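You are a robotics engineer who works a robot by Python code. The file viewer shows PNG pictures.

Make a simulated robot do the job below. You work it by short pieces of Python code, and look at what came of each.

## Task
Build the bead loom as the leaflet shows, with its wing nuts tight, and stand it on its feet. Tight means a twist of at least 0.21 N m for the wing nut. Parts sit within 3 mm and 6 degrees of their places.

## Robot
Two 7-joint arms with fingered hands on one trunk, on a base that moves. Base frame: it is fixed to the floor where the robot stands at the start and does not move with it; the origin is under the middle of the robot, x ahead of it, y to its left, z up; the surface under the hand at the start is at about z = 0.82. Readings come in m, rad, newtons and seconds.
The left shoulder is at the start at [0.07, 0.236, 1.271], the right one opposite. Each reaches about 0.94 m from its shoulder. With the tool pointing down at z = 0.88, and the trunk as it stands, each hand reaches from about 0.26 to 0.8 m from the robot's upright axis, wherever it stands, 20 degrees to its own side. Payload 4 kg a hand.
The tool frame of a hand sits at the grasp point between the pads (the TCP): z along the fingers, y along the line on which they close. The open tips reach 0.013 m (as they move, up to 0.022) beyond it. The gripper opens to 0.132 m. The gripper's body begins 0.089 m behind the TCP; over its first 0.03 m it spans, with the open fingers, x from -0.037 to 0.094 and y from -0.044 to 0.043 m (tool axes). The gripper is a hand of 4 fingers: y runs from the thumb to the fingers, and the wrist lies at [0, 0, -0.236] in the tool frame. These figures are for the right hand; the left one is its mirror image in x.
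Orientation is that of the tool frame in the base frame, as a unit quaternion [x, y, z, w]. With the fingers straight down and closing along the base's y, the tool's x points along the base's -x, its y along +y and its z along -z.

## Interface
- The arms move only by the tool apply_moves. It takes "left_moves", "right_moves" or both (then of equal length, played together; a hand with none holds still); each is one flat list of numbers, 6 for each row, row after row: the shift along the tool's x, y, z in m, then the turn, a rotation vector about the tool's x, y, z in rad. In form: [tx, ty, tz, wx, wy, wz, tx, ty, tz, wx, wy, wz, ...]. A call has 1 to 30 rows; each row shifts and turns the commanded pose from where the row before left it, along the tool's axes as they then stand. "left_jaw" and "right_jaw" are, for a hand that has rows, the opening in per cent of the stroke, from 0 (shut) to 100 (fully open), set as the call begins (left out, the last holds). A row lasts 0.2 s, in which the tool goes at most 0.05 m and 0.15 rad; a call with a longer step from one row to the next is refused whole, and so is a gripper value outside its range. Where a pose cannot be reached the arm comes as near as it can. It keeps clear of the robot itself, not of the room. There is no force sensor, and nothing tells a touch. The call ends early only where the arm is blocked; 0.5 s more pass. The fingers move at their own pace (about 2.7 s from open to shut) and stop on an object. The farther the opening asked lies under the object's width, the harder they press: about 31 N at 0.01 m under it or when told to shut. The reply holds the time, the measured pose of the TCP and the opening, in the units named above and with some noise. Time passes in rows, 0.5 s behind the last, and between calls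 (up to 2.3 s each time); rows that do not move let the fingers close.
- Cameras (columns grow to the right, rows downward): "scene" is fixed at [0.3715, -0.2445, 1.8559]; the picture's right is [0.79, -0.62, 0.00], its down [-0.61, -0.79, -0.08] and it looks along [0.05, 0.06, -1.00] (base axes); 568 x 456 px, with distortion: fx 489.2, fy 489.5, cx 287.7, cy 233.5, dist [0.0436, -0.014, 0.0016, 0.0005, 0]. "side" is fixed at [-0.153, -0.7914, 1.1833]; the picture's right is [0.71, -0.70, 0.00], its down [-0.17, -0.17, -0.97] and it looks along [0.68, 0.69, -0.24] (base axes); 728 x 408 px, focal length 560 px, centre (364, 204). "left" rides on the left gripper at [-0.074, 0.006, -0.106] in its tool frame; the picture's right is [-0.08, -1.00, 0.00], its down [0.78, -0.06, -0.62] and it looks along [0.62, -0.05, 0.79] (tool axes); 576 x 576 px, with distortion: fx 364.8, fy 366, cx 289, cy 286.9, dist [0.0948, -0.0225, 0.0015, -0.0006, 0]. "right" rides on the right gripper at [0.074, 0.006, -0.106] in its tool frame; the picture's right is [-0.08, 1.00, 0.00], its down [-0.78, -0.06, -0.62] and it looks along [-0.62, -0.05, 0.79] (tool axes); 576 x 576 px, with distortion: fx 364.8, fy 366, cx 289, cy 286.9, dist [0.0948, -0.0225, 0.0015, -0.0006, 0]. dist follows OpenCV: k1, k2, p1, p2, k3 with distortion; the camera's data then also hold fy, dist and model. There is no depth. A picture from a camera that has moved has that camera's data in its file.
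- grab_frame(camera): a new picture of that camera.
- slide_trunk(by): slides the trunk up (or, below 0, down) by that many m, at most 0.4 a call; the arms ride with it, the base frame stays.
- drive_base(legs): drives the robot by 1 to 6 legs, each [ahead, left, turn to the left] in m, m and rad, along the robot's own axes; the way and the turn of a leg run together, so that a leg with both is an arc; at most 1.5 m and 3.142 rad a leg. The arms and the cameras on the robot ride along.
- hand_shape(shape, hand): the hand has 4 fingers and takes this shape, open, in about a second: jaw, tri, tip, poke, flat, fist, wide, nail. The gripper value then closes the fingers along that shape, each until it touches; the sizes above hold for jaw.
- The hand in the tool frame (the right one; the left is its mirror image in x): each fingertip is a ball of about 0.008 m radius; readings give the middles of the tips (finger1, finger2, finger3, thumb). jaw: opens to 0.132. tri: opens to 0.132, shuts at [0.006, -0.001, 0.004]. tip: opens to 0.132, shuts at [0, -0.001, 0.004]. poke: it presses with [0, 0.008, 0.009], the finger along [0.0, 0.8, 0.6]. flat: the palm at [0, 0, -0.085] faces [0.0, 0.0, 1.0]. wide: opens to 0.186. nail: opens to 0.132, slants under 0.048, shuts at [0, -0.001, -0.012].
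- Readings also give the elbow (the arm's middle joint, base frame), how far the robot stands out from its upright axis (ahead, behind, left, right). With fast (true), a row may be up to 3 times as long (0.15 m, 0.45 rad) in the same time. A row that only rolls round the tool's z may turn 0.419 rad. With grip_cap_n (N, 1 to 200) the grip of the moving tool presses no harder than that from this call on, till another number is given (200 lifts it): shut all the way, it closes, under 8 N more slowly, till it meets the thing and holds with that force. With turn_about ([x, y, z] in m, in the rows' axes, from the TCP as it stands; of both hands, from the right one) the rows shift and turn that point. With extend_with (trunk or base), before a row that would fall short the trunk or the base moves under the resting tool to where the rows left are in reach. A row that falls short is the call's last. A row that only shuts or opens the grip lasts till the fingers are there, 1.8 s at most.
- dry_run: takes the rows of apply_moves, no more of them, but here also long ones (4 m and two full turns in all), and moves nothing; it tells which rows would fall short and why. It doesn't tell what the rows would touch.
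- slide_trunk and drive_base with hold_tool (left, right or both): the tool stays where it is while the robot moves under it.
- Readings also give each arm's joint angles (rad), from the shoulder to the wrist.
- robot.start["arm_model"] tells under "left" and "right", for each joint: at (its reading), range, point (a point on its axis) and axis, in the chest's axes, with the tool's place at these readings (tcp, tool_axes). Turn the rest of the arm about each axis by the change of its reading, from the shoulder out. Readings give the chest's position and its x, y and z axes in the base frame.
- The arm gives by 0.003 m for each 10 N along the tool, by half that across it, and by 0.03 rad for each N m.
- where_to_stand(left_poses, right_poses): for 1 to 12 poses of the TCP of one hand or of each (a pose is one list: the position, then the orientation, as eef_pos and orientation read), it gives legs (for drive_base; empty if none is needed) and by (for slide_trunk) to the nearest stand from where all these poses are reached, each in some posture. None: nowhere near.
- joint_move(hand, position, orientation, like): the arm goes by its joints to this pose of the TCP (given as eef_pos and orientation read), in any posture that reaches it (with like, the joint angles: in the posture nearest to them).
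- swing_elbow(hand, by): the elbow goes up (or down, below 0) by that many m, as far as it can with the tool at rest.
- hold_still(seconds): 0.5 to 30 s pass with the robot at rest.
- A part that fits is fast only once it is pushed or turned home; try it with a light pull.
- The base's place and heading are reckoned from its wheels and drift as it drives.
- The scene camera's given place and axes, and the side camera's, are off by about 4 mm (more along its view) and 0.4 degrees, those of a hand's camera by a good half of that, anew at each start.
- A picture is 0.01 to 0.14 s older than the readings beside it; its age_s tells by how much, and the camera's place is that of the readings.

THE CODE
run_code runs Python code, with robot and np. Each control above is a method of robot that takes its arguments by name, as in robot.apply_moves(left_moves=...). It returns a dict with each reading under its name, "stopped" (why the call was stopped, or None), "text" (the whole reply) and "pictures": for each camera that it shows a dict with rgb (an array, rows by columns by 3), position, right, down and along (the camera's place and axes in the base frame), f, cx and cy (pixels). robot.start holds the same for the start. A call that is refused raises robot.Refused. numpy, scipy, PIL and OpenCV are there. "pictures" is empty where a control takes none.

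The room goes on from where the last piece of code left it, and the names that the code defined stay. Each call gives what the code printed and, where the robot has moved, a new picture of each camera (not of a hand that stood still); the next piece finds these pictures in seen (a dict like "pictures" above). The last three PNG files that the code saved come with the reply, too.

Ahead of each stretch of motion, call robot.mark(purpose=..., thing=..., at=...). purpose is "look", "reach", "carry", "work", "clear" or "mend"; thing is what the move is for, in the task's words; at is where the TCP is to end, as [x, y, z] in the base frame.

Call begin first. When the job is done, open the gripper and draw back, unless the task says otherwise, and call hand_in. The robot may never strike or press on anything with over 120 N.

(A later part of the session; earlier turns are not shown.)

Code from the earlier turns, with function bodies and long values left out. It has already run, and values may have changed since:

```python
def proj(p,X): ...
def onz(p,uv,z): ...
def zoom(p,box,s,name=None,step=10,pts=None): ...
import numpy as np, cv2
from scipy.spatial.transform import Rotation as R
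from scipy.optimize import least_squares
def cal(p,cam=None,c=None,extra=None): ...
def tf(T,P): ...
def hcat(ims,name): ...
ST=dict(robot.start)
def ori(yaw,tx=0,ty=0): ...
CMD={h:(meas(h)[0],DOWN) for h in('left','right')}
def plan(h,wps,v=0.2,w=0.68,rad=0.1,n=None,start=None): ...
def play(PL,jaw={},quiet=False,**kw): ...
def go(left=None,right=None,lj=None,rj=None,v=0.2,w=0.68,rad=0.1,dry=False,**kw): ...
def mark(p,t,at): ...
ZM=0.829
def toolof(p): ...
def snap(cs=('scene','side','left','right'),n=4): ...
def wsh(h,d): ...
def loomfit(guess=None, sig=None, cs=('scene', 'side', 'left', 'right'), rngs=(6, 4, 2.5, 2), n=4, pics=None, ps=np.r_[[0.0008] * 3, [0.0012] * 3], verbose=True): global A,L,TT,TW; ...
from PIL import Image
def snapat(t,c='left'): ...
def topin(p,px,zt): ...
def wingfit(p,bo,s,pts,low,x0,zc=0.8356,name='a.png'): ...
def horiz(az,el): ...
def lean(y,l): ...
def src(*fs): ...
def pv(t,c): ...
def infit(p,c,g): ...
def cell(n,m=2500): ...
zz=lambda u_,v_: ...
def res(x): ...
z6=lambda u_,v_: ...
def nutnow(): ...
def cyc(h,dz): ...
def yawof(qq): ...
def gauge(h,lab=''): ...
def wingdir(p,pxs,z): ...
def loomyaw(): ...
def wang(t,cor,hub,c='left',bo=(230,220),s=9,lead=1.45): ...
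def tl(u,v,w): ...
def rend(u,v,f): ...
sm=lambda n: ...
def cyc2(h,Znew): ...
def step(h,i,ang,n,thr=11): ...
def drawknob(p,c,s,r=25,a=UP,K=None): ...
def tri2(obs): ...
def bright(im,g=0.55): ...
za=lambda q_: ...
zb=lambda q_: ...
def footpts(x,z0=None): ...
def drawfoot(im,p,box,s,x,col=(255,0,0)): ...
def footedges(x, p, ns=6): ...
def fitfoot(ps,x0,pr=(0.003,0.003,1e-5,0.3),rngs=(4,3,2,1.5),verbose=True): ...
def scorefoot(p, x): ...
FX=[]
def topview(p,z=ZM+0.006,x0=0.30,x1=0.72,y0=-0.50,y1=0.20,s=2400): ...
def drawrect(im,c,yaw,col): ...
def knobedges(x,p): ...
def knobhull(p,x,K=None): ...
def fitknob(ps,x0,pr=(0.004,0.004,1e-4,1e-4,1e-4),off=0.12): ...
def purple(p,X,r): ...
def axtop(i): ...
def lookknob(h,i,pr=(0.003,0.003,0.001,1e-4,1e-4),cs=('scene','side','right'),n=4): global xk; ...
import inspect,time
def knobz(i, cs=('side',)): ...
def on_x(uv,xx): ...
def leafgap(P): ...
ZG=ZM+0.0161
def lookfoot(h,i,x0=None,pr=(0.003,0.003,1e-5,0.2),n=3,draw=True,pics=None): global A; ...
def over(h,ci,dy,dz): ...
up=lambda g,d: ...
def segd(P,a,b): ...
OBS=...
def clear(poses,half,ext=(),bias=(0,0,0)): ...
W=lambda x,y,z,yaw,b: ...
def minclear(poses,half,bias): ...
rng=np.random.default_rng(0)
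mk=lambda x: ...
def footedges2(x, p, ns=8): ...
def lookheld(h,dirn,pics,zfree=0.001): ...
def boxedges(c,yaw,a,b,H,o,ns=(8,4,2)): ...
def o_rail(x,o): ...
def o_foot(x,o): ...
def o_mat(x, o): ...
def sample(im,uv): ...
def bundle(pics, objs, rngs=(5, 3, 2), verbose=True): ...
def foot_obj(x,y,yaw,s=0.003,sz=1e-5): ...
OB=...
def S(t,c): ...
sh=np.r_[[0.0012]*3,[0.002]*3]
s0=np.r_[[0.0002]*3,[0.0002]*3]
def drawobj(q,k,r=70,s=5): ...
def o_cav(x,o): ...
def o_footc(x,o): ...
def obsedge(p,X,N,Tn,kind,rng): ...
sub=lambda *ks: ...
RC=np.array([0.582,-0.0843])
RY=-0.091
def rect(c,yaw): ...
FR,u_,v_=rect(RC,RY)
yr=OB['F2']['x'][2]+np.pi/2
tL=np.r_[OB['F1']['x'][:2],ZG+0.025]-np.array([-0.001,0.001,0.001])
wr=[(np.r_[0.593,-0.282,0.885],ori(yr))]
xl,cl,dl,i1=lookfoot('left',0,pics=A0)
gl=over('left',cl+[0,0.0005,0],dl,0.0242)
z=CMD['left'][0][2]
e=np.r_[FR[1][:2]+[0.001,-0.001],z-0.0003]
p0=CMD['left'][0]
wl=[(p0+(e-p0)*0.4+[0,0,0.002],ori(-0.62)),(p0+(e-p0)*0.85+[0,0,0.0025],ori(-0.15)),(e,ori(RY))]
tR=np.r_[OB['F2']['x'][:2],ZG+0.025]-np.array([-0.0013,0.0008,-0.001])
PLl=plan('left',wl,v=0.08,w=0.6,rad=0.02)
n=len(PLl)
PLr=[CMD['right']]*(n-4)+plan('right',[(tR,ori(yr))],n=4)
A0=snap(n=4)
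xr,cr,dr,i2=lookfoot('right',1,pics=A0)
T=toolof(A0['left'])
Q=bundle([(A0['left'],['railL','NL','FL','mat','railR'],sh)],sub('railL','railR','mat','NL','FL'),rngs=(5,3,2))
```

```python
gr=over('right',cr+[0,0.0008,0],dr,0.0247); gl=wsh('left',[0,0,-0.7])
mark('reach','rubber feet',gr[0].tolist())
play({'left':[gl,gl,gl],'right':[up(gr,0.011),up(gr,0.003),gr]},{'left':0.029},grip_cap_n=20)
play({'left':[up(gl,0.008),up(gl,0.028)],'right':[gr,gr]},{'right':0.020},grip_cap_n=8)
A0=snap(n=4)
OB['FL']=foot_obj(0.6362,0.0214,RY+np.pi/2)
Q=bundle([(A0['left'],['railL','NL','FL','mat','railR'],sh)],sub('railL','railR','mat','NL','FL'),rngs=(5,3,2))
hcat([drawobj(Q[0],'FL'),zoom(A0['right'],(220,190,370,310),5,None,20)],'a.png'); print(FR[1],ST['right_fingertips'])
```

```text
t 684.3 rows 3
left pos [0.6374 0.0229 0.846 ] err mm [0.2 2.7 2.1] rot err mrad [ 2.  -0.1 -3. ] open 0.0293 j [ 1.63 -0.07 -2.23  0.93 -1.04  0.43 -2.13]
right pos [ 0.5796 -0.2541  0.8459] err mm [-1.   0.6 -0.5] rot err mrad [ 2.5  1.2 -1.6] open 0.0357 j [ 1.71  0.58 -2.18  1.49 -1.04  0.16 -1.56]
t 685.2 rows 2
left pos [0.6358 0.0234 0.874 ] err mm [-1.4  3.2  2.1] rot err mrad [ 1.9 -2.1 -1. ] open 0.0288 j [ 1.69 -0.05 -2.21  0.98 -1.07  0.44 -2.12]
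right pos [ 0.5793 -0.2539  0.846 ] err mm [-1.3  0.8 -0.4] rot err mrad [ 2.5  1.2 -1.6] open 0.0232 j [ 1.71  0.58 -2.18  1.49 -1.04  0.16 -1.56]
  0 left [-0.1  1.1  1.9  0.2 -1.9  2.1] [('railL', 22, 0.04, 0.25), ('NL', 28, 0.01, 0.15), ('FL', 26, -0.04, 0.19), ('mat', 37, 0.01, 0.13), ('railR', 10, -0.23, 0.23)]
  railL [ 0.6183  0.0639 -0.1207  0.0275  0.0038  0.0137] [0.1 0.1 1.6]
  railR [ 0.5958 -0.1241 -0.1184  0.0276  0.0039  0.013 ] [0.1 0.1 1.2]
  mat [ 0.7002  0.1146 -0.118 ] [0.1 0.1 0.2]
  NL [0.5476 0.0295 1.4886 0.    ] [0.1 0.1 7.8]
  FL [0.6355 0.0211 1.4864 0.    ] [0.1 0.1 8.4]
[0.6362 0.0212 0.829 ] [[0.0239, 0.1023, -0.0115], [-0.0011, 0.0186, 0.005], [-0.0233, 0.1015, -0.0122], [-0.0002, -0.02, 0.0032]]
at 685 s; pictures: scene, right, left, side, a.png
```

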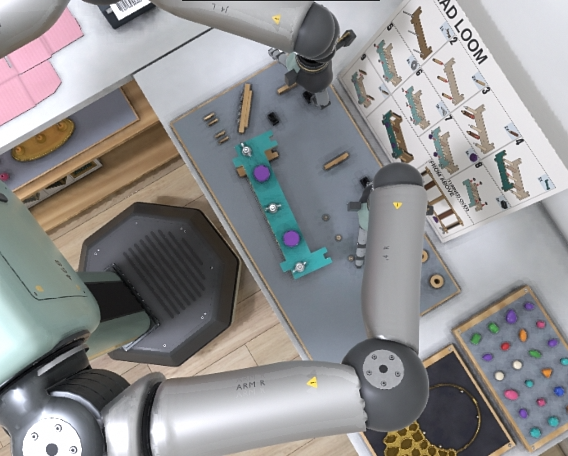

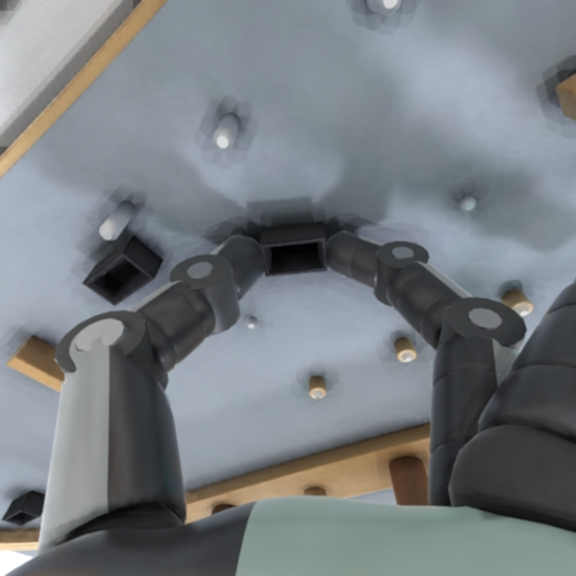

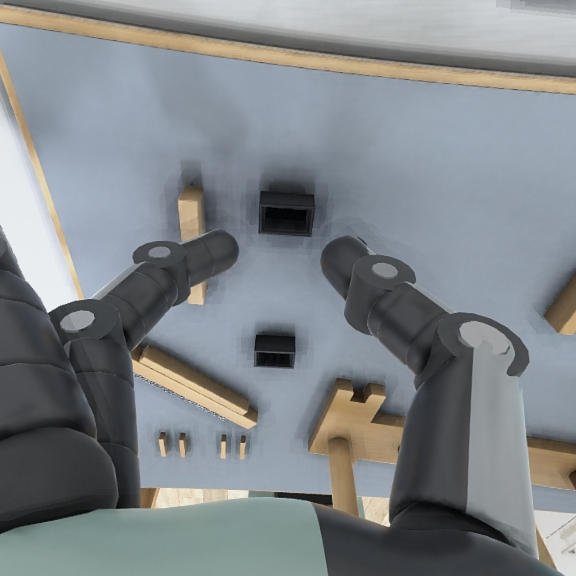

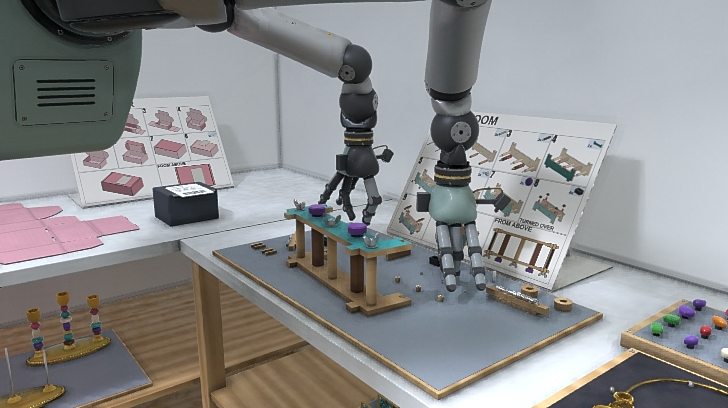

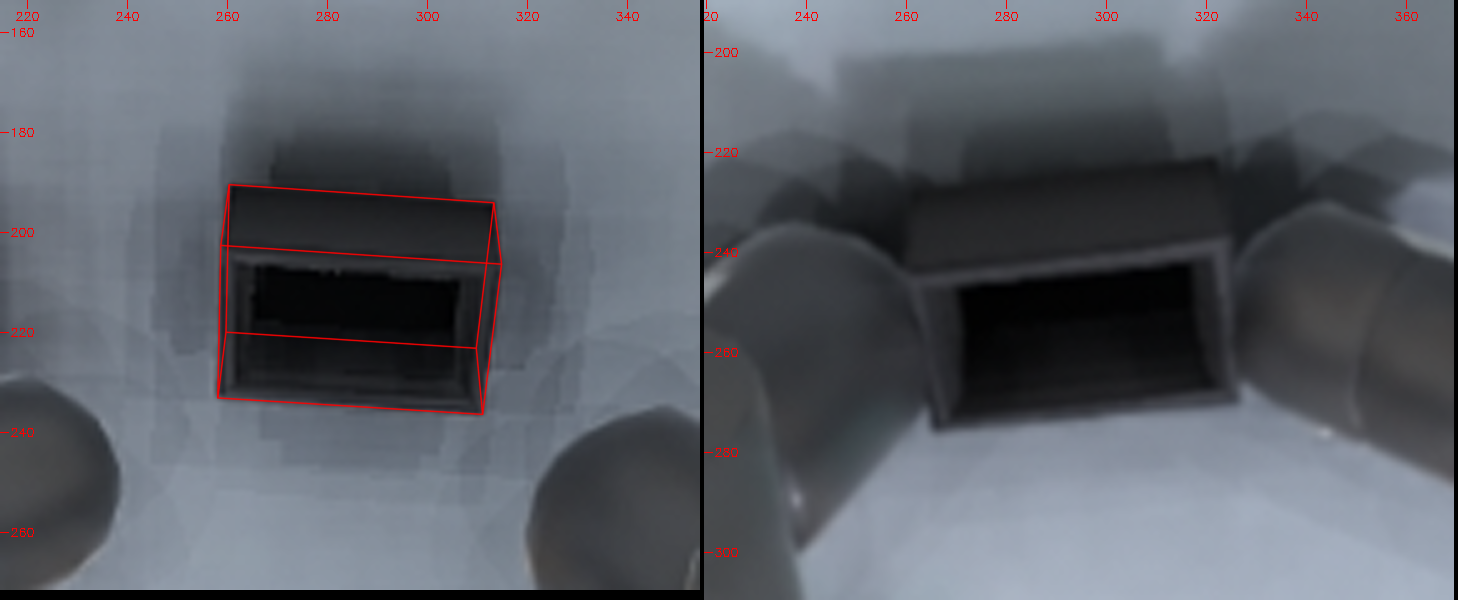

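```python
p=cal(S(677.4,'right')); print([np.ravel(onz(p,uv,ZM+0.017)).round(4) for uv in((442,151),(457,177),(575,66))])
def fitrect(P,idx):
    f=lambda x:np.concatenate([rect(x[:2],x[2])[0][i][:2]-p for i,p in zip(idx,P)]); s=least_squares(f,np.r_[RC,RY],x_scale=0.001); return s.x,(f(s.x)*1000).round(2)
x,r=fitrect([OB[k]['x'][:2] for k in('NL','FL','FRt')],[0,1,3]); print(x,r); RC=x[:2]; RY=x[2]; FR,u_,v_=rect(RC,RY); print(FR[2])
zr=CMD['right'][0][2]+0.0008; br=np.array([-0.001,0.0005,0])
wr=[W(0.584,-0.225,zr,2.62,br),W(0.586,-0.195,zr,3.0,br),W(0.574,-0.171,zr,RY+np.pi,br),W(0.545,-0.172,zr,RY+np.pi,br),W(*FR[2][:2],zr-0.0008,RY+np.pi,br)]
PLr=plan('right',wr,v=0.06,w=0.6,rad=0.015,n=40)
ext=[('FRt',((0.6167,-0.1935),(0.6159,-0.2027),0.009))]
print(clear(PLr,0.0116,ext,br))
tall={'bar':((0.5635,-0.347),(0.552,-0.44),0.006),'pin1':OBS['pin1'],'pin2':OBS['pin2'],'pin3':((0.62,-0.318),)*2+(0.002,)}
for o,(a,b,r_) in tall.items(): print(o,round(min(segd((p+br+q.apply([sx,yy,0]))[:2],a,b)-r_-0.009 for p,q in PLr for sx in(-0.023,0.023) for yy in(0.095,0.102)),4))
go(right=wr,v=0.06,w=0.6,rad=0.015,dry=True)
```

```text
[array([ 0.5726, -0.3412,  0.846 ]), array([ 0.5592, -0.3407,  0.846 ]), array([ 0.5682, -0.3846,  0.846 ])]
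[ 0.5818 -0.0843 -0.0894] [-0.17 -0.36  0.3   0.12 -0.13  0.24]
[ 0.5277 -0.1899  0.829 ]
{('fing', 'lp2'): (np.float64(0.0037), 1), ('thumb', 'FRt'): (np.float64(0.0017), 7), ('foot', 'FRt'): (np.float64(0.0078), 16), ('fing', 'lp1'): (np.float64(0.0076), 21), ('fing', 'st1'): (np.float64(0.0071), 39), ('foot', 'st1'): (np.float64(0.0079), 39)}
bar 0.0068
pin1 0.0551
pin2 0.0258
pin3 0.0212
13 every row is in reach
right fingertips at the last pose, as now bent (base frame): [[0.541, -0.293, 0.857], [0.526, -0.208, 0.84], [0.495, -0.289, 0.857], [0.529, -0.17, 0.842]]
at 685 s; pictures: scene, side
```

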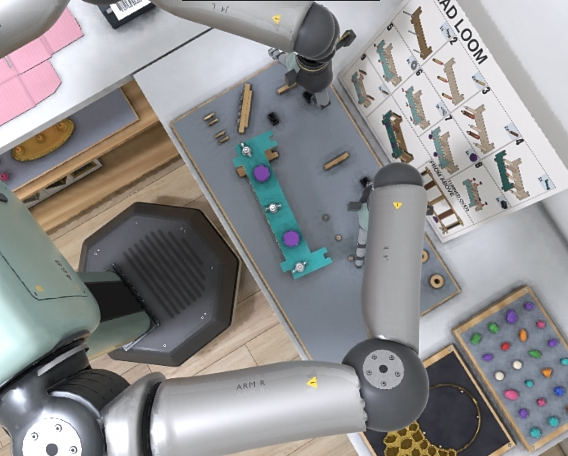

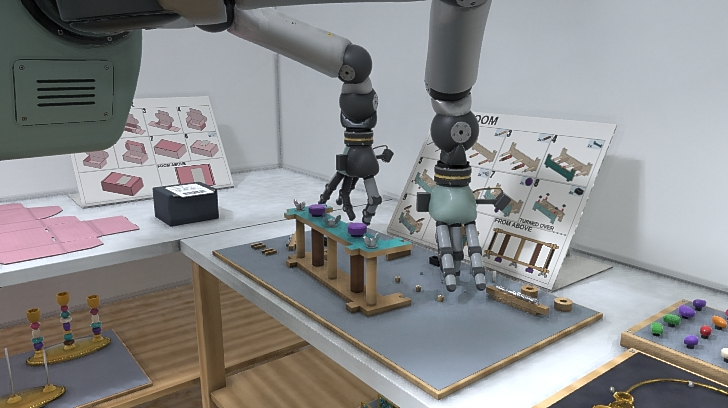

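```python
tall['bar']=((0.5655,-0.346),(0.554,-0.44),0.006)
mk=lambda x:[W(x[0],x[1],zr,x[2],br),W(x[3],x[4],zr,x[5],br),W(x[6],x[7],zr,RY+np.pi,br),W(0.545,-0.172,zr,RY+np.pi,br),W(*FR[2][:2],zr-0.0008,RY+np.pi,br)]
x=np.array([0.582,-0.232,2.65,0.582,-0.2,3.0,0.574,-0.171]); best=-1
for it in range(150):
    y=x+rng.normal(size=8)*np.array([2,2,50,2,2,50,2,2])*0.001*(it>0)
    P_=plan('right',mk(y),v=0.06,w=0.6,rad=0.015,n=30); c=clear(P_[2:],0.0116,ext,br); m=min([v[0]+(0.002 if k[1] in('lp2','lp1','st1') else 0) for k,v in c.items()]+[0.008])
    a,b,r_=tall['bar']; m=min(m,min(segd((p+br+q.apply([0.023,0.102,0]))[:2],a,b)-r_-0.009 for p,q in P_))
    if m>best: best,x=m,y
print(best,x.round(3)); wr=mk(x)
assert best>0.004
mark('carry','rubber feet',FR[2].tolist())
go(right=wr,v=0.06,w=0.6,rad=0.015)
A0=snap(n=4)
OB['FL']['x0']=OB['FL']['x'].copy(); OB['FL']['s']=np.r_[0.0002,0.0002,0.01,1e-5]
T=toolof(A0['right']); OB['NR']=foot_obj(*tf(T,[0.0005,0.0,0.016])[:2],RY+np.pi/2,sz=0.0006); OB['NR'].update(f=o_footc,kind='darkc')
Q=bundle([(A0['right'],['railR','NR','FRt','mat','NL'],sh),(A0['left'],['railL','NL','FL','mat','railR'],sh),(A0['scene'],['railL','railR','mat','NL'],s0)],sub('railL','railR','mat','NL','FL','FRt','NR'),rngs=(5,3,2))
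hcat([drawobj(Q[0],'NR'),drawobj(Q[0],'FRt')],'a.png'); print(FR[2])
```

```text
0.0057 [ 0.58  -0.229  2.604  0.58  -0.208  2.987  0.576 -0.169]
t 688.5 rows 14
right pos [ 0.526  -0.1889  0.845 ] err mm [-2.7  1.5 -1.4] rot err mrad [ 4.3  5.8 -0.6] open 0.0202 j [ 1.72  0.53 -2.17  1.7  -1.04  0.07 -1.91]
  0 right [-0.   0.1 -0.4 -0.2  0.  -0. ] [('railR', 11, -0.16, 0.16), ('NR', 27, 0.11, 0.33)]
  1 left [-0.1  1.1  1.8  1.  -1.3  2.4] [('railL', 22, -0.06, 0.2), ('NL', 26, -0.05, 0.2), ('FL', 26, -0.0, 0.14), ('mat', 36, -0.01, 0.11), ('railR', 10, -0.23, 0.23)]
  2 scene [ 0.  -0.1 -0.1  0.1  0.1 -0.1] [('railL', 20, 0.06, 0.34), ('mat', 76, 0.05, 0.06), ('NL', 31, 0.03, 0.09)]
  railL [ 0.6183  0.0638 -0.1212  0.0275  0.0038  0.0137] [0.1 0.1 1.5]
  railR [ 0.5958 -0.124  -0.1185  0.0276  0.0039  0.0131] [0.1 0.1 1.1]
  mat [ 0.7001  0.1146 -0.1181] [0.1 0.1 0.2]
  NL [0.5476 0.0295 1.4831 0.    ] [0.1 0.1 7.8]
  FL [0.6355 0.0212 1.4846 0.    ] [0.1 0.1 6.1]
  FRt [ 0.6163 -0.1981  1.46    0.    ] [ 0.2  0.2 10. ]
  NR [ 0.5247 -0.1893  1.5216 -0.0005] [1.2 0.4 8.9]
[ 0.5277 -0.1899  0.829 ]
at 688 s; pictures: scene, right, side, a.png
```

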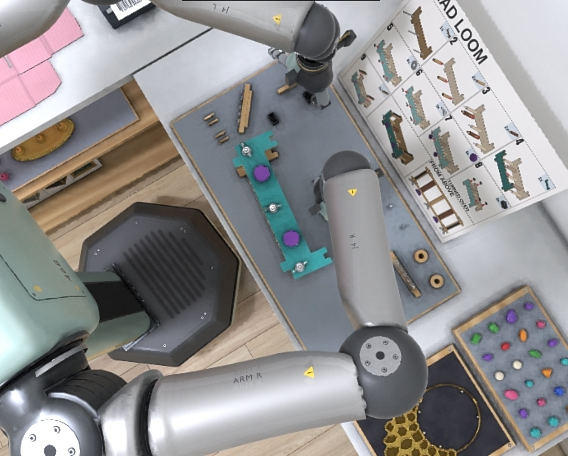

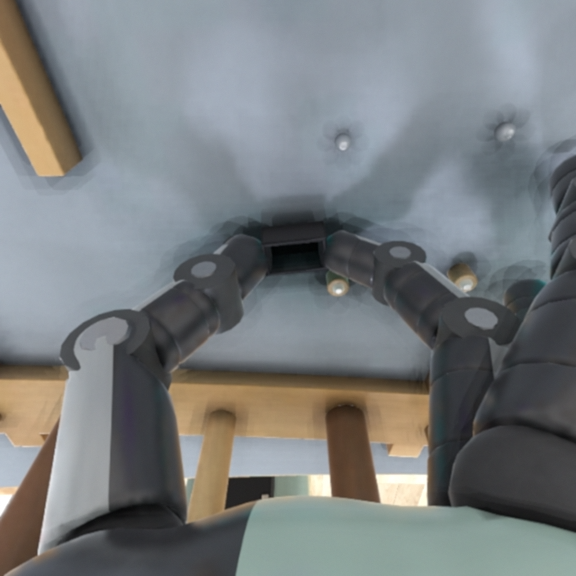

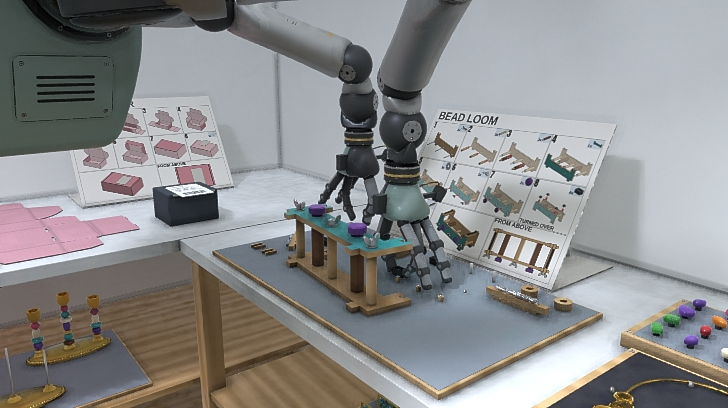

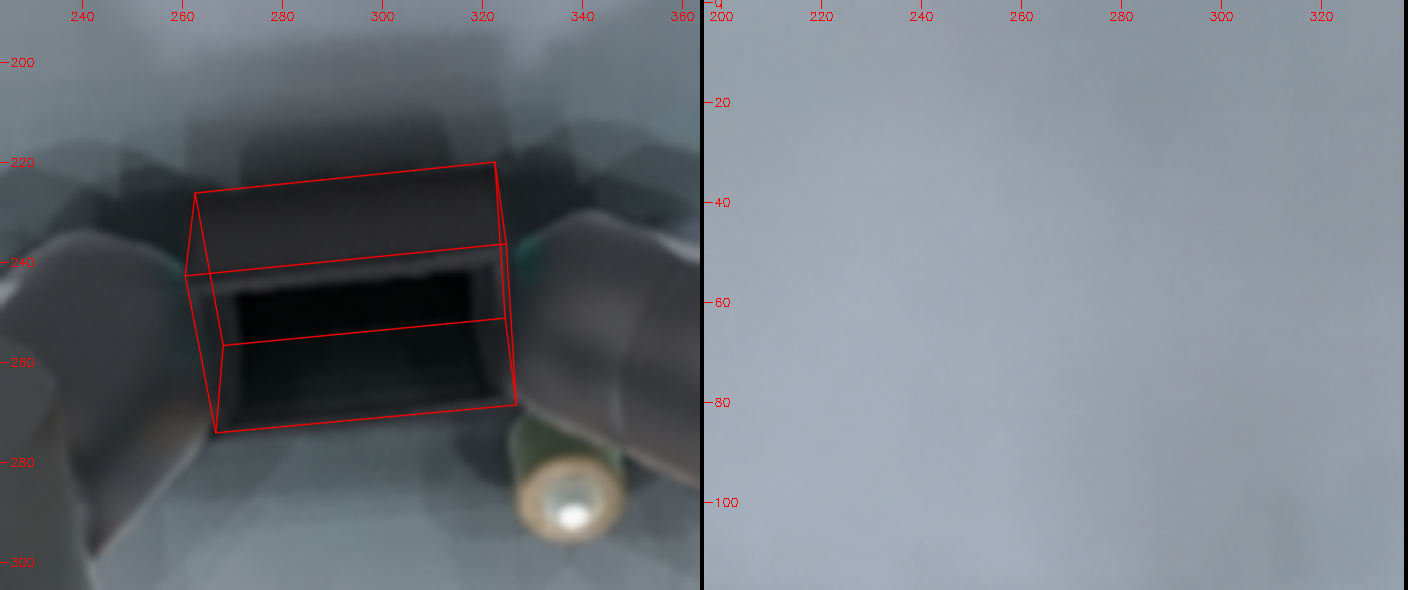

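```python
def brightpt(p,X,r=5):
    uv=np.ravel(proj(p,np.array(X)[None])); im=p['rgb'].astype(np.float32).min(2)
    if not(8<uv[0]<567 and 8<uv[1]<567): return None
    for it in range(3):
        c=np.round(uv).astype(int); w=im[c[1]-r:c[1]+r+1,c[0]-r:c[0]+r+1]; th=(w.max()+np.median(w))/2; m=np.clip(w-th,0,None)
        yy,xx=np.mgrid[-r:r+1,-r:r+1]; uv=c+np.array([(m*xx).sum(),(m*yy).sum()])/m.sum()
    return uv
sm6=[S(672.3,'right'),S(675.3,'right'),S(682.5,'right'),S(685.2,'right'),S(688.5,'right'),S(677.4,'right')]
PT={'lp1':np.array([0.561,-0.21,ZM+0.006]),'lp2':np.array([0.555,-0.26,ZM+0.006]),'st1':np.array([0.506,-0.205,ZM+0.013]),'st2':np.array([0.501,-0.253,ZM+0.013])}
rowsim=[]
for k,X in PT.items():
    ims=[]
    for p in sm6:
        q=cal(p); uv=np.ravel(proj(q,X[None])); c=np.clip(np.round(uv).astype(int),16,559); ims.append(zoom(q,(c[0]-16,c[1]-16,c[0]+16,c[1]+16),9,None,5))
    rowsim.append(np.hstack(ims))
Image.fromarray(np.vstack(rowsim)).save('a.png')
```

```text
at 688 s; pictures: a.png
```

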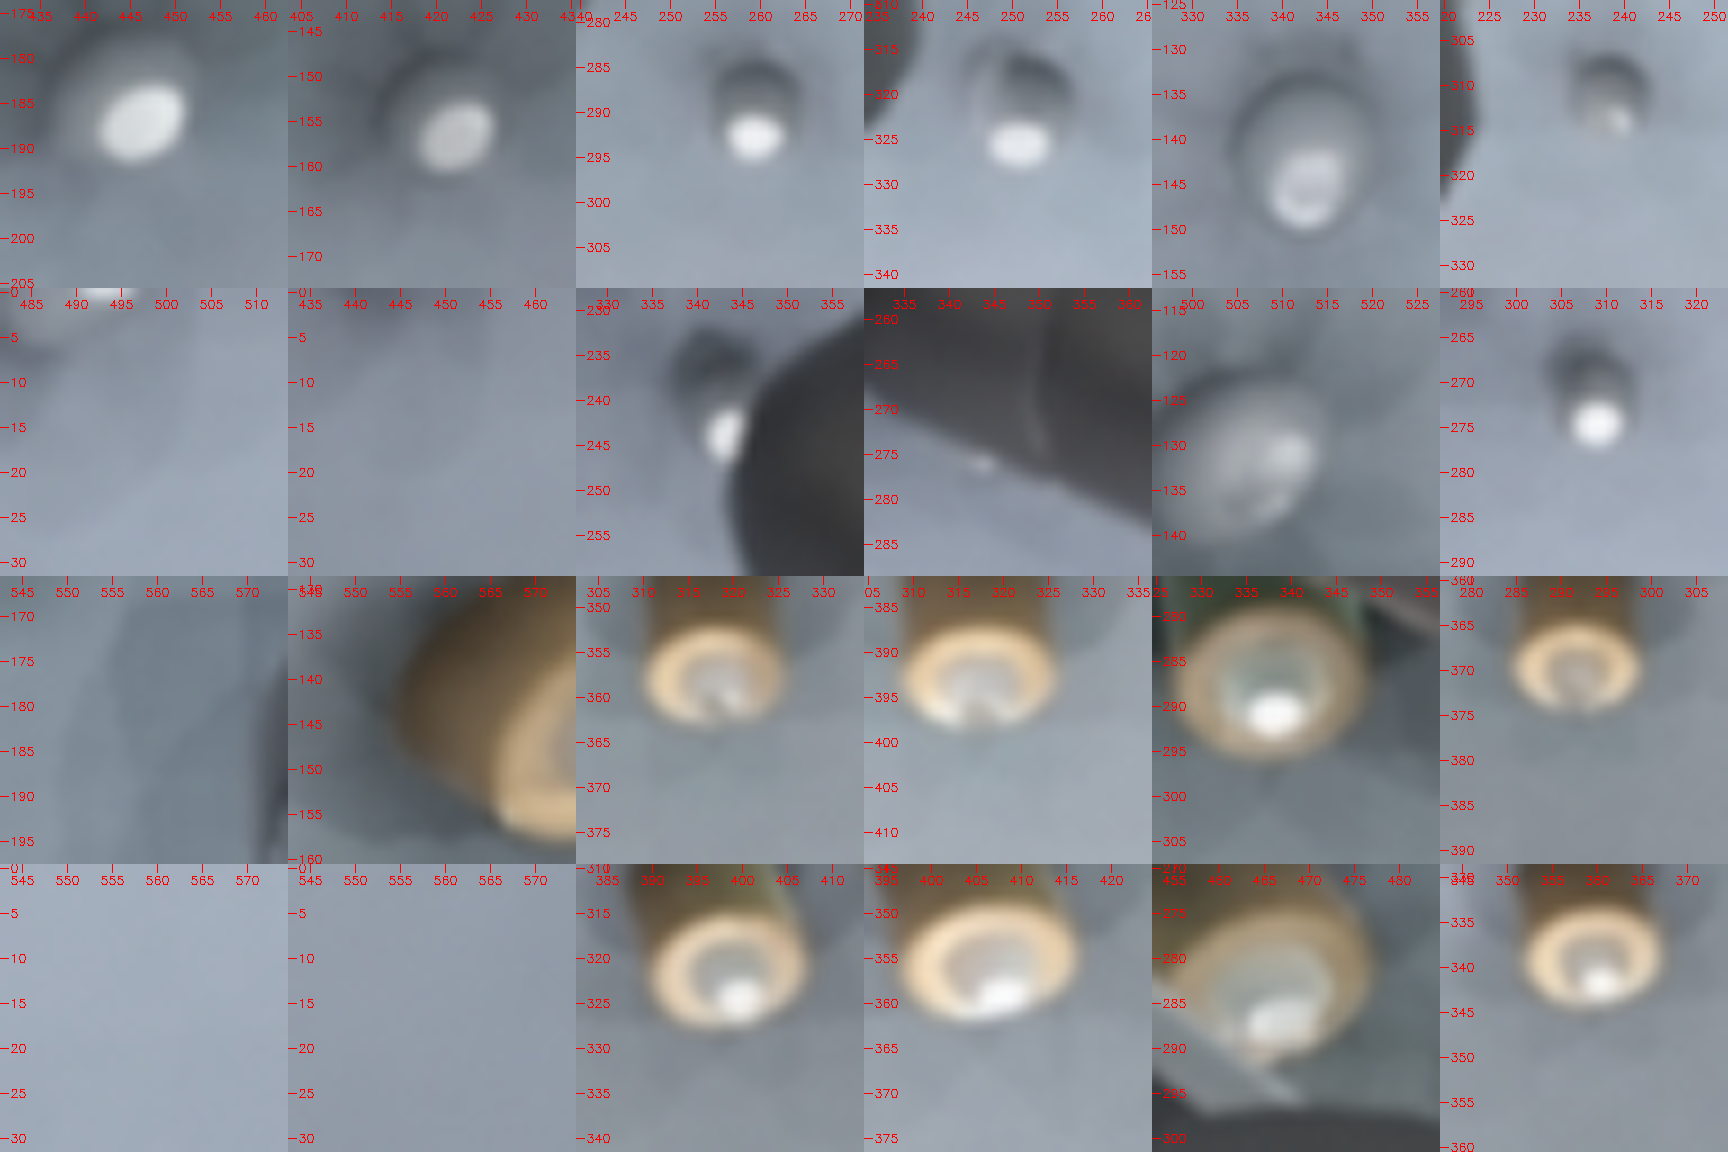

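```python
def o_pt(x,o): return np.array([x[:3],x[:3],x[:3],x[:3]]),None,None,0
PO_={}
_obs2=obsedge
def obsedge(p,X,N,Tn,kind,rng):
    if isinstance(kind,dict):
        uv=kind.get(id(p['rgb']))
        if uv is None: return np.zeros((4,2)),np.zeros((4,2)),np.zeros(4,bool)
        return np.array([uv]*4,float),np.array([[1,0],[0,1],[1,0],[0,1.]]),np.ones(4,bool)
    return _obs2(p,X,N,Tn,kind,rng)
ob={'lp1':{0:(446.2,187.3),1:(422.1,157.0),2:(259.3,292.7),3:(250.8,325.6),4:(342.6,146.0),5:(239,313.7)},'st1':{2:(318.0,357.8),3:(317.4,393.0),4:(337.8,287.5),5:(291.6,369.9)},'st2':{2:(398.5,321.4),3:(406.5,355.5),4:(465.8,282.3),5:(359.5,338.8)}}
for k,o in ob.items(): OB[k]=dict(f=o_pt,x=PT[k].copy(),s=np.array([.003,.003,.003]),kind={id(sm6[j]['rgb']):uv for j,uv in o.items()})
print(id(cal(sm6[0])['rgb'])==id(sm6[0]['rgb']))
pts=['lp1','st1','st2']
OB['NR']['x']=np.array([0.525,-0.1893,1.49,0]); OB['NR']['s'][3]=0.0003; OB['NR']['x0']=OB['NR']['x'].copy()
PP=[(sm6[0],['railR','F2','mat']+pts,sh),(sm6[1],['railR','FRt','F2','mat','railL']+pts,sh),(sm6[2],['railR','FRt','F2','mat']+pts,sh),(sm6[3],['railR','FRt','mat','NL']+pts,sh),(sm6[4],['railR','NR']+pts,sh),(sm6[5],['FRt','F2','mat']+pts,sh)]
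Q=bundle(PP,sub('railL','railR','mat','NL','F2','FRt','NR',*pts),rngs=(6,4,2.5))
im=zoom(Q[4],(0,100,110,200),6,None,10,pts=o_rail(OB['railR']['x'],np.array(Q[4]['position']))[0])
hcat([drawobj(Q[4],'NR'),im],'a.png'); print(FR[2])
```

```text
True
  0 right [-0.2 -0.4 -0.3 -0.9  0.1 -1. ] [('railR', 32, -0.1, 0.17), ('F2', 14, -0.05, 0.06), ('mat', 31, 0.01, 0.09), ('lp1', 4, -0.04, 0.1)]
  1 right [-0.  -1.5  1.7 -0.7 -1.  -0.6] [('railR', 36, -0.09, 0.21), ('FRt', 31, -0.05, 0.2), ('F2', 13, 0.04, 0.08), ('mat', 37, 0.02, 0.15), ('railL', 28, 0.07, 0.2), ('lp1', 4, -0.09, 0.09)]
  2 right [-0.8 -1.2  0.  -1.1 -1.2  0.4] [('railR', 10, 0.11, 0.11), ('FRt', 27, 0.09, 0.11), ('F2', 25, -0.01, 0.19), ('mat', 13, -0.14, 0.16), ('lp1', 4, 0.06, 0.09), ('st1', 4, 0.15, 0.15), ('st2', 4, -0.08, 0.09)]
  3 right [ 0.5 -1.7 -0.1  0.1 -0.5  0.7] [('railR', 14, -0.01, 0.11), ('FRt', 27, 0.06, 0.08), ('mat', 9, -0.04, 0.05), ('NL', 27, 0.21, 0.24), ('lp1', 4, 0.02, 0.02), ('st1', 4, 0.02, 0.02), ('st2', 4, -0.02, 0.03)]
  4 right [-0.6 -1.5 -0.9  0.3  1.1 -0.4] [('railR', 19, -0.02, 0.14), ('NR', 27, 0.1, 0.55), ('lp1', 4, -0.13, 0.13), ('st1', 4, -0.08, 0.08), ('st2', 4, 0.14, 0.14)]
  5 right [-0.3 -0.3  0.  -0.3 -0.3 -1. ] [('FRt', 22, 0.24, 0.27), ('F2', 21, 0.06, 0.17), ('mat', 19, 0.0, 0.06), ('lp1', 4, -0.31, 0.88), ('st1', 4, -0.02, 0.02), ('st2', 4, -0.1, 0.14)]
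  railL [ 0.6184  0.0638 -0.1213  0.0276  0.0038  0.0136] [0.1 0.1 1.7]
  railR [ 0.5959 -0.1241 -0.1181  0.0276  0.0039  0.0131] [0.1 0.1 1.1]
  mat [ 0.7001  0.1148 -0.1181] [0.1 0.1 0.2]
  NL [0.5477 0.0295 1.4838 0.    ] [0.2 0.2 8.8]
  F2 [ 0.5805 -0.2527  0.907   0.    ] [0.1 0.1 2.6]
  FRt [ 0.6162 -0.1981  1.4645 -0.    ] [0.1 0.1 3.2]
  NR [ 0.527  -0.1894  1.5126 -0.0002] [0.2 0.2 9.5]
  lp1 [ 0.5604 -0.2102  0.8322] [0.2 0.2 0.3]
  st1 [ 0.5064 -0.2039  0.8368] [0.3 0.2 0.4]
  st2 [ 0.5011 -0.2535  0.8373] [0.4 0.2 0.4]
[ 0.5277 -0.1899  0.829 ]
at 688 s; pictures: a.png
```

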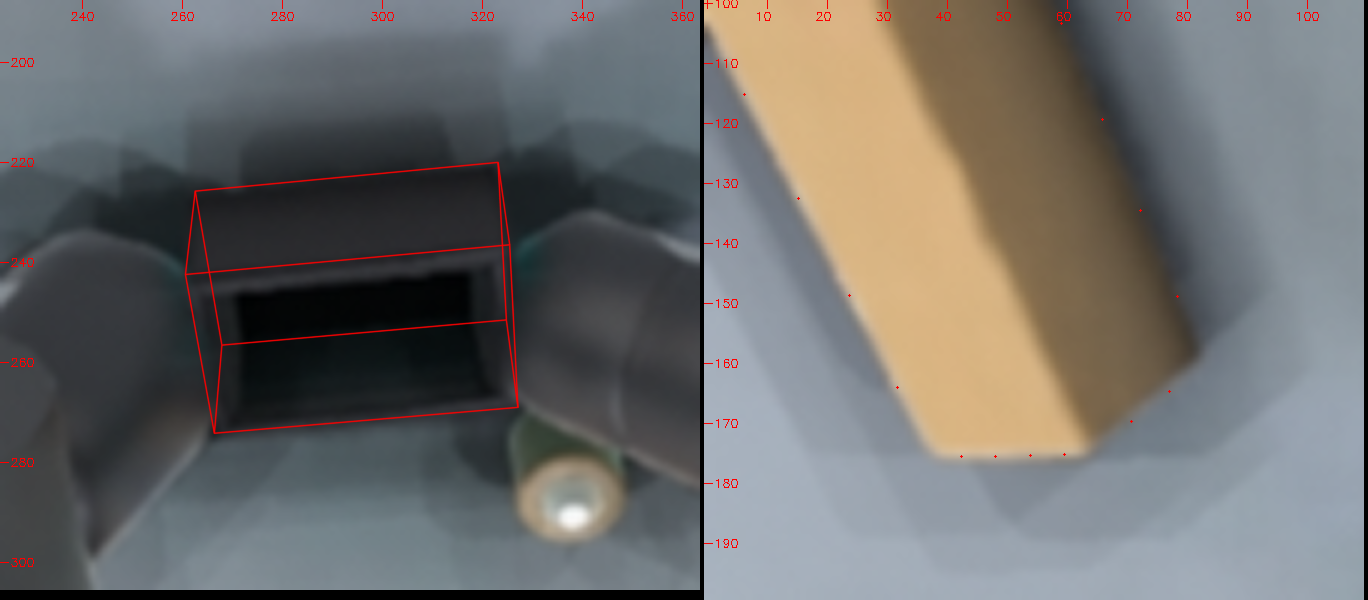

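```python
p,q=CMD['right']; g=(p+[0.0010,-0.0005,0.0],R.from_rotvec([0,0,-0.017])*q)
mark('carry','rubber feet',FR[2].tolist())
play({'right':[g]})
for k in pts: OB[k]['x0']=OB[k]['x'].copy(); OB[k]['s']=OB[k]['sd']*0.7
A0=snap(n=4); rowsim=[]
for k in pts:
    q=cal(A0['right']); uv=np.ravel(proj(q,OB[k]['x'][None])); c=np.clip(np.round(uv).astype(int),16,559); rowsim.append(zoom(q,(c[0]-16,c[1]-16,c[0]+16,c[1]+16),14,None,5))
hcat(rowsim,'a.png')
# picture shift against the last one
def shiftof(a,b,box):
    ga=a['rgb'].astype(np.float32).mean(2); gb=b['rgb'].astype(np.float32).mean(2); t=ga[box[1]:box[3],box[0]:box[2]]; m=10
    r=cv2.matchTemplate(gb[box[1]-m:box[3]+m,box[0]-m:box[2]+m],t,cv2.TM_CCOEFF_NORMED); j,i=np.unravel_index(r.argmax(),r.shape)
    sub_=lambda a,b,c:(a-c)/(2*(a-2*b+c)); return np.array([i-m+sub_(*r[j,i-1:i+2]),j-m+sub_(*r[j-1:j+2,i])])
for k,bx in(('lp1',(332,133,354,155)),('st1',(326,280,350,300)),('st2',(456,270,480,290)),('foot',(268,222,322,274))):
    d=shiftof(sm6[4],A0['right'],bx); print(k,d.round(2))
    if k in ob: OB[k]['kind'][id(A0['right']['rgb'])]=np.array(ob[k][4])+d
OB['NR']['x']=np.array([0.5277,-0.1899,1.49,0]); OB['NR']['x0']=OB['NR']['x'].copy()
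Q=bundle([(A0['right'],['railR','NR']+pts,sh)],sub('railR','NR',*pts),rngs=(6,4,2.5)); hcat([drawobj(Q[0],'NR')]+rowsim[:2],'a.png')
```

```text
t 689.2 rows 1
right pos [ 0.5269 -0.19    0.8453] err mm [-2.8  0.9 -1.1] rot err mrad [2.3 5.9 2.4] open 0.0225 j [ 1.72  0.54 -2.17  1.7  -1.04  0.06 -1.9 ]
lp1 [-2.89  2.27]
st1 [-0.31  1.33]
st2 [-0.39 -0.47]
foot [0.08 0.25]
  0 right [-0.6 -2.2 -0.5  0.9  0.8 -0.4] [('railR', 18, -0.09, 0.19), ('NR', 27, -0.12, 0.45), ('lp1', 4, -0.07, 0.07), ('st1', 4, -0.0, 0.0), ('st2', 4, 0.08, 0.08)]
  railR [ 0.5959 -0.1242 -0.1185  0.0276  0.0039  0.0131] [0.1 0.1 1.1]
  NR [ 0.5279 -0.1895  1.5252  0.    ] [ 0.2  0.1 11. ]
  lp1 [ 0.5603 -0.2102  0.8323] [0.1 0.1 0.2]
  st1 [ 0.5064 -0.2039  0.8368] [0.2 0.1 0.2]
  st2 [ 0.5013 -0.2535  0.8371] [0.2 0.1 0.2]
at 689 s; pictures: scene, side, a.png
```

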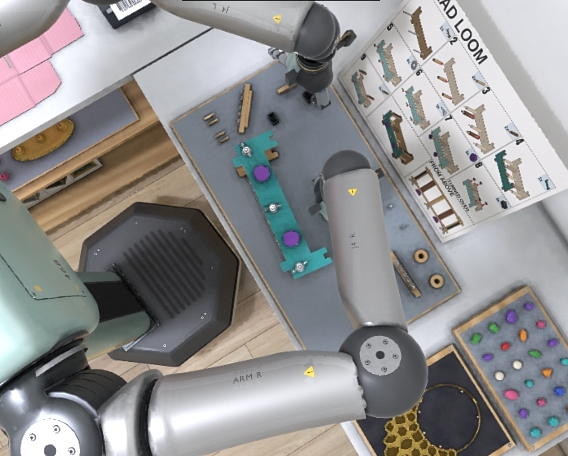

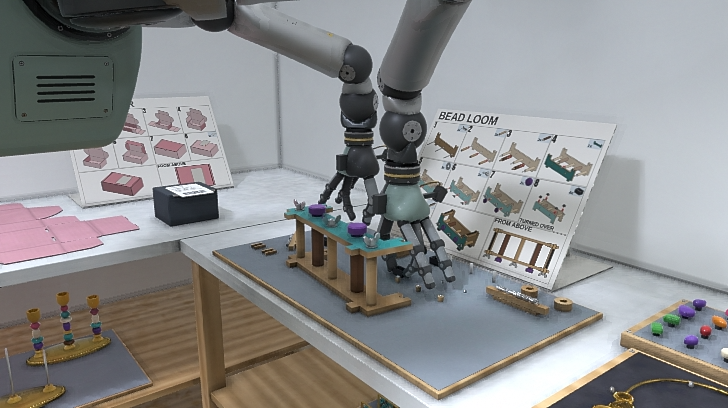

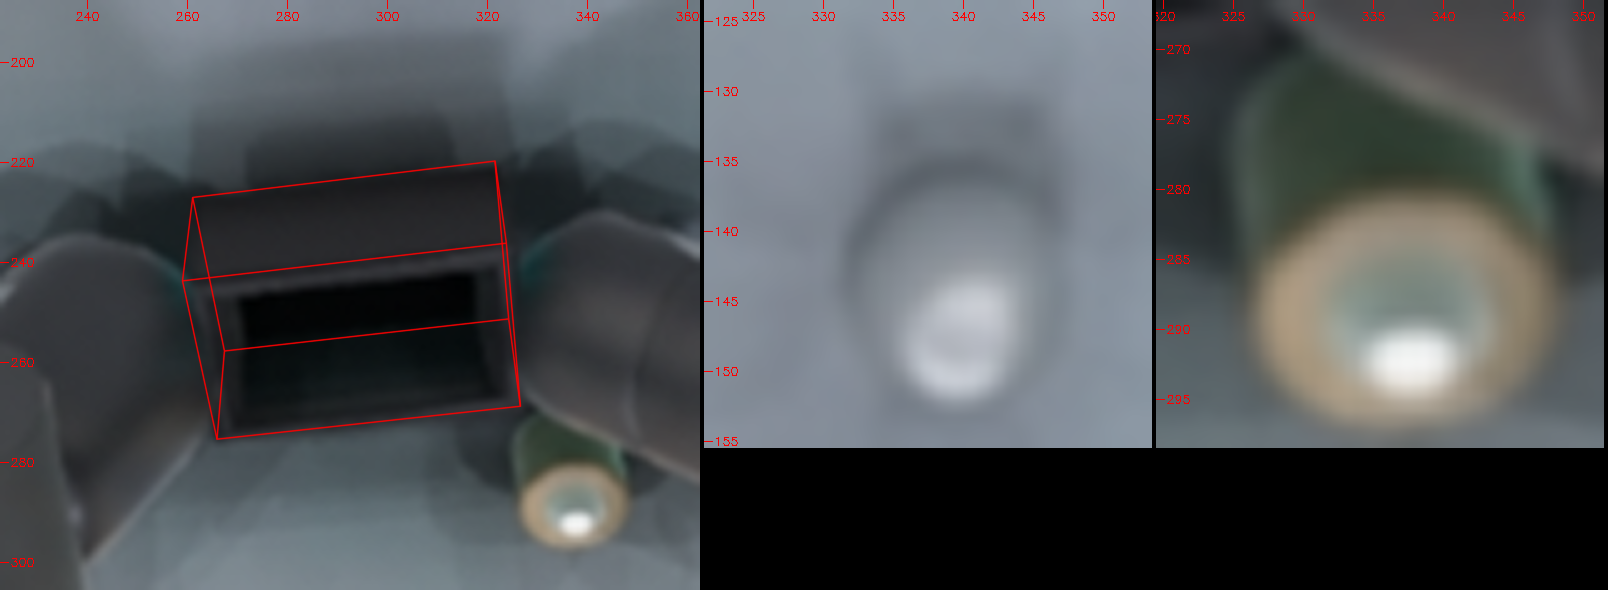

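```python
h='right'; mark('clear','rubber feet',(CMD[h][0]+[0,0,0.035]).tolist())
play({h:[CMD[h],CMD[h],wsh(h,[0,0,8]),wsh(h,[0,0,35])]},{h:0.034},grip_cap_n=20)
A0=snap(n=4); rowsim=[]
OB['NR']=foot_obj(0.5277,-0.1897,1.49)
Q=bundle([(A0['right'],['railR','NR','FRt','mat'],sh)],sub('railR','mat','FRt','NR'),rngs=(6,4,2.5)); 
for k in pts:
    q=Q[0]; uv=np.ravel(proj(q,OB[k]['x'][None])); c=np.clip(np.round(uv).astype(int),16,559); rowsim.append(zoom(q,(c[0]-16,c[1]-16,c[0]+16,c[1]+16),12,None,5,pts=[OB[k]['x']]))
hcat([drawobj(Q[0],'NR')]+rowsim,'a.png')
```

```text
t 691.5 rows 4
right pos [ 0.5261 -0.1907  0.881 ] err mm [-3.6  0.2 -0.4] rot err mrad [2.2 3.9 2.4] open 0.0332 j [ 1.78  0.56 -2.14  1.74 -1.09  0.1  -1.88]
  0 right [ 0.4 -2.   0.3  0.8  0.4  0. ] [('railR', 24, -0.0, 0.13), ('NR', 28, -0.03, 0.17)]
  railR [ 0.5959 -0.1242 -0.1184  0.0276  0.0039  0.013 ] [0.1 0.1 1.1]
  mat [ 0.6999  0.1148 -0.1182] [0.1 0.1 0.2]
  FRt [ 0.6163 -0.1981  1.46    0.    ] [ 0.2  0.2 10. ]
  NR [ 0.5283 -0.1893  1.4806  0.    ] [0.2 0.3 8.3]
at 691 s; pictures: scene, right, side, a.png
```

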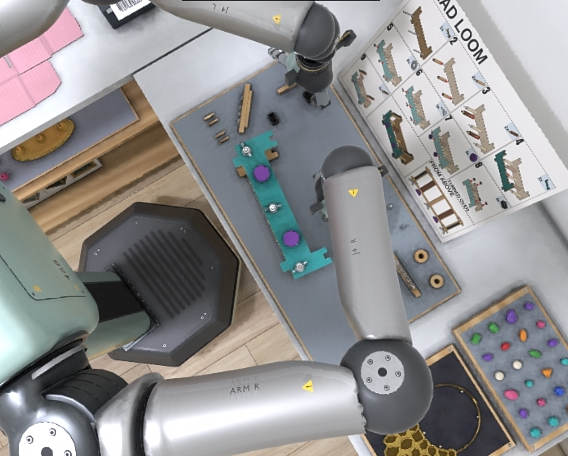

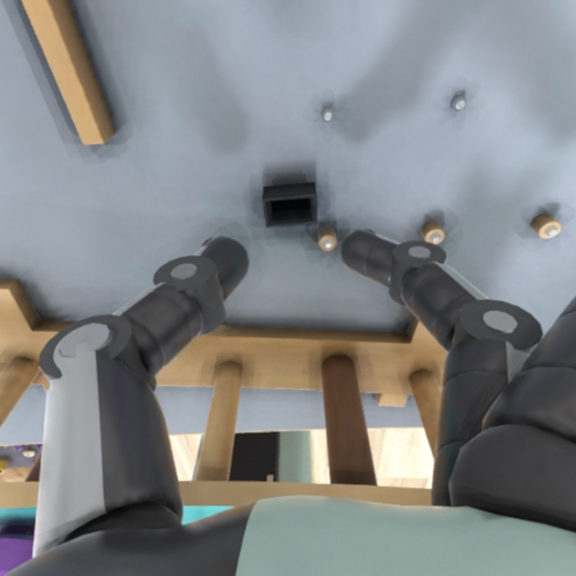

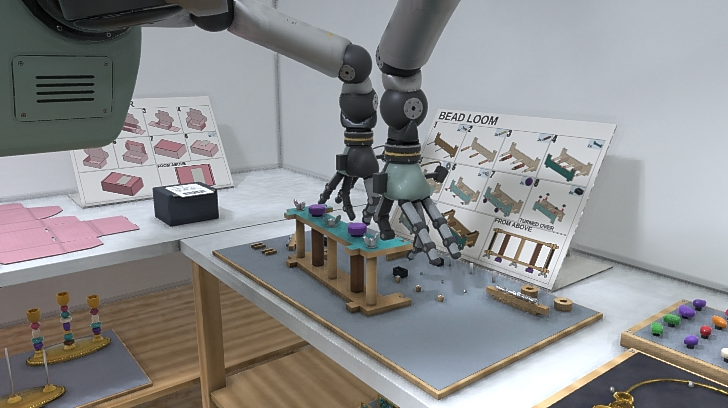

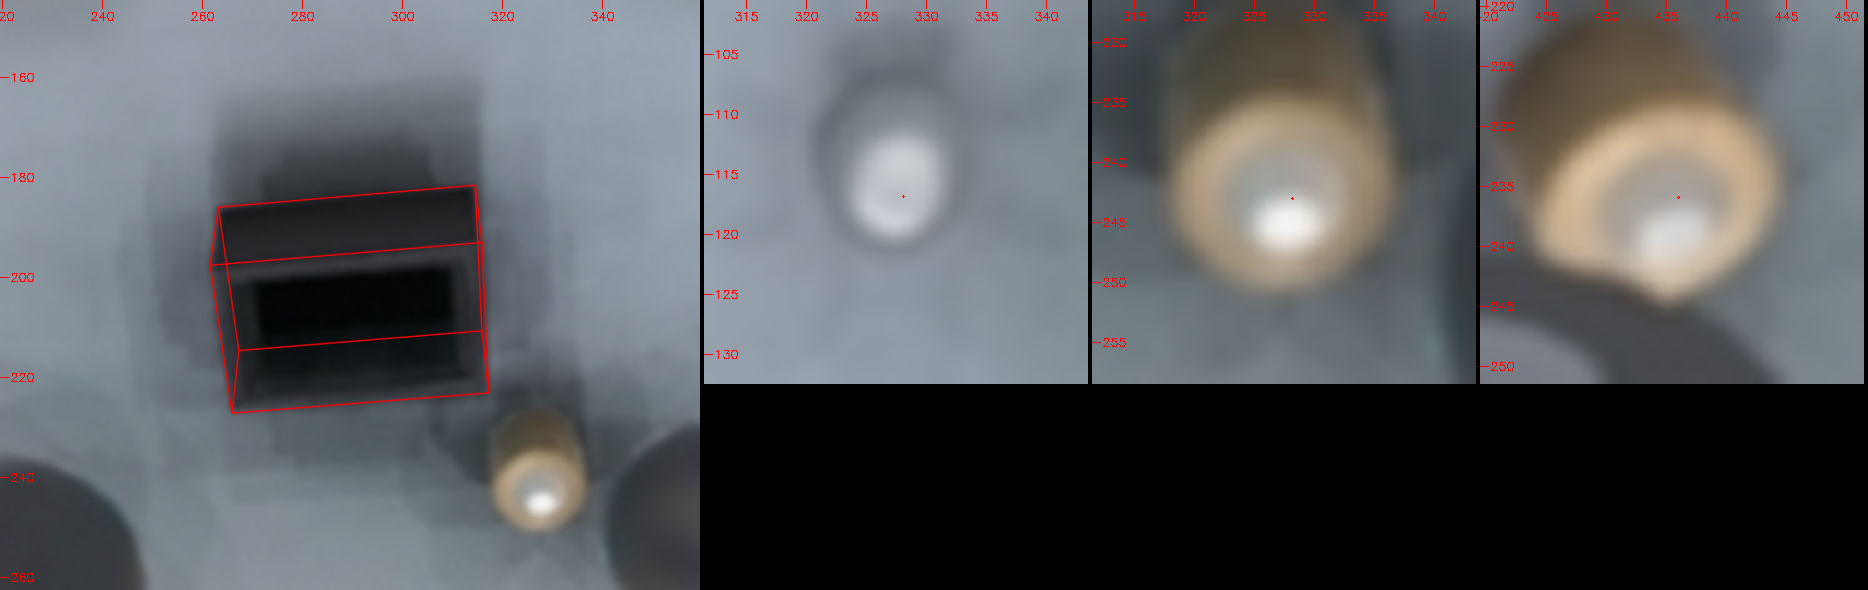

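```python
for k,uv in(('lp1',(327.4,116.0)),('st1',(327.4,242.6)),('st2',(434.4,235.7))): OB[k]['kind'][id(A0['right']['rgb'])]=uv
Q=bundle([(A0['right'],['railR','NR']+pts,sh)],sub('railR','NR',*pts),rngs=(3,2),verbose=False); print(OB['NR']['x'])
x,r=fitrect([OB[k]['x'][:2] for k in('NL','FL','NR','FRt')],[0,1,2,3]); print(x,r); RC=x[:2]; RY=x[2]; FR,u_,v_=rect(RC,RY)
loomfit(sig=[0.004,0.004,0.0002,0.001,0.001,0.03],cs=('scene','side','left','right'))
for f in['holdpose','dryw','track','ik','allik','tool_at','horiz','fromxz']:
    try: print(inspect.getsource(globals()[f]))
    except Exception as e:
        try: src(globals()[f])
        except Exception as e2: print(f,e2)
```

```text
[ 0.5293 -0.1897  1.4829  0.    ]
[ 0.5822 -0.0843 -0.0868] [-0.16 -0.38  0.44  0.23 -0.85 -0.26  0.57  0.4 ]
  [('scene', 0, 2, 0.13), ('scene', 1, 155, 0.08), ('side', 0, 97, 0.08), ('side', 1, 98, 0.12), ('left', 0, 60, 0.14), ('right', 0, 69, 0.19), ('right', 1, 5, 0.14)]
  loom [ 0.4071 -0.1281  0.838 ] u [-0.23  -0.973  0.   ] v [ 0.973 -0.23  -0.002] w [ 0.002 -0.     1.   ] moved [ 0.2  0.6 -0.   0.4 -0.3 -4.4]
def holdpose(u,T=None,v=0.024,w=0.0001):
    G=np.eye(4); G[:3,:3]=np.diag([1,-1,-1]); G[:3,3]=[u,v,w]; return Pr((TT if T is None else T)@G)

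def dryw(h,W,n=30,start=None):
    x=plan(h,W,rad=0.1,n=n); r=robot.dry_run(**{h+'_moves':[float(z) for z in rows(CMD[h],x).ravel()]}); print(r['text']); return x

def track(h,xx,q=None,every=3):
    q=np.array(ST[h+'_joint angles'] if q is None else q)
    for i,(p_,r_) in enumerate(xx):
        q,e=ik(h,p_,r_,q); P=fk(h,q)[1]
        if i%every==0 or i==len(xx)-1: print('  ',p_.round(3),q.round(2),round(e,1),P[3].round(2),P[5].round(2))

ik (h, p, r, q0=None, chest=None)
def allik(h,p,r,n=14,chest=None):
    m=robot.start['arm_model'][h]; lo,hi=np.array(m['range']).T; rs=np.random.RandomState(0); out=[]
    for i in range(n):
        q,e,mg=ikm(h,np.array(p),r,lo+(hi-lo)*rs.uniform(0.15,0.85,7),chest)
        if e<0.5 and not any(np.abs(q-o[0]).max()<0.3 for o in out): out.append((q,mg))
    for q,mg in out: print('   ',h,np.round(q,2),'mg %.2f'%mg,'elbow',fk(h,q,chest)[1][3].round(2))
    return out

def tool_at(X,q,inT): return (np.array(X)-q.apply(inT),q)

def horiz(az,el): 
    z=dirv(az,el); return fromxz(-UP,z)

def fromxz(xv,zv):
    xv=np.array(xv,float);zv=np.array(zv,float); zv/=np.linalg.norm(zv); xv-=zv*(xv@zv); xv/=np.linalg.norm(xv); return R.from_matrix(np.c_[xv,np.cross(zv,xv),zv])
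at 691 s; pictures: none, as the robot has not moved
```

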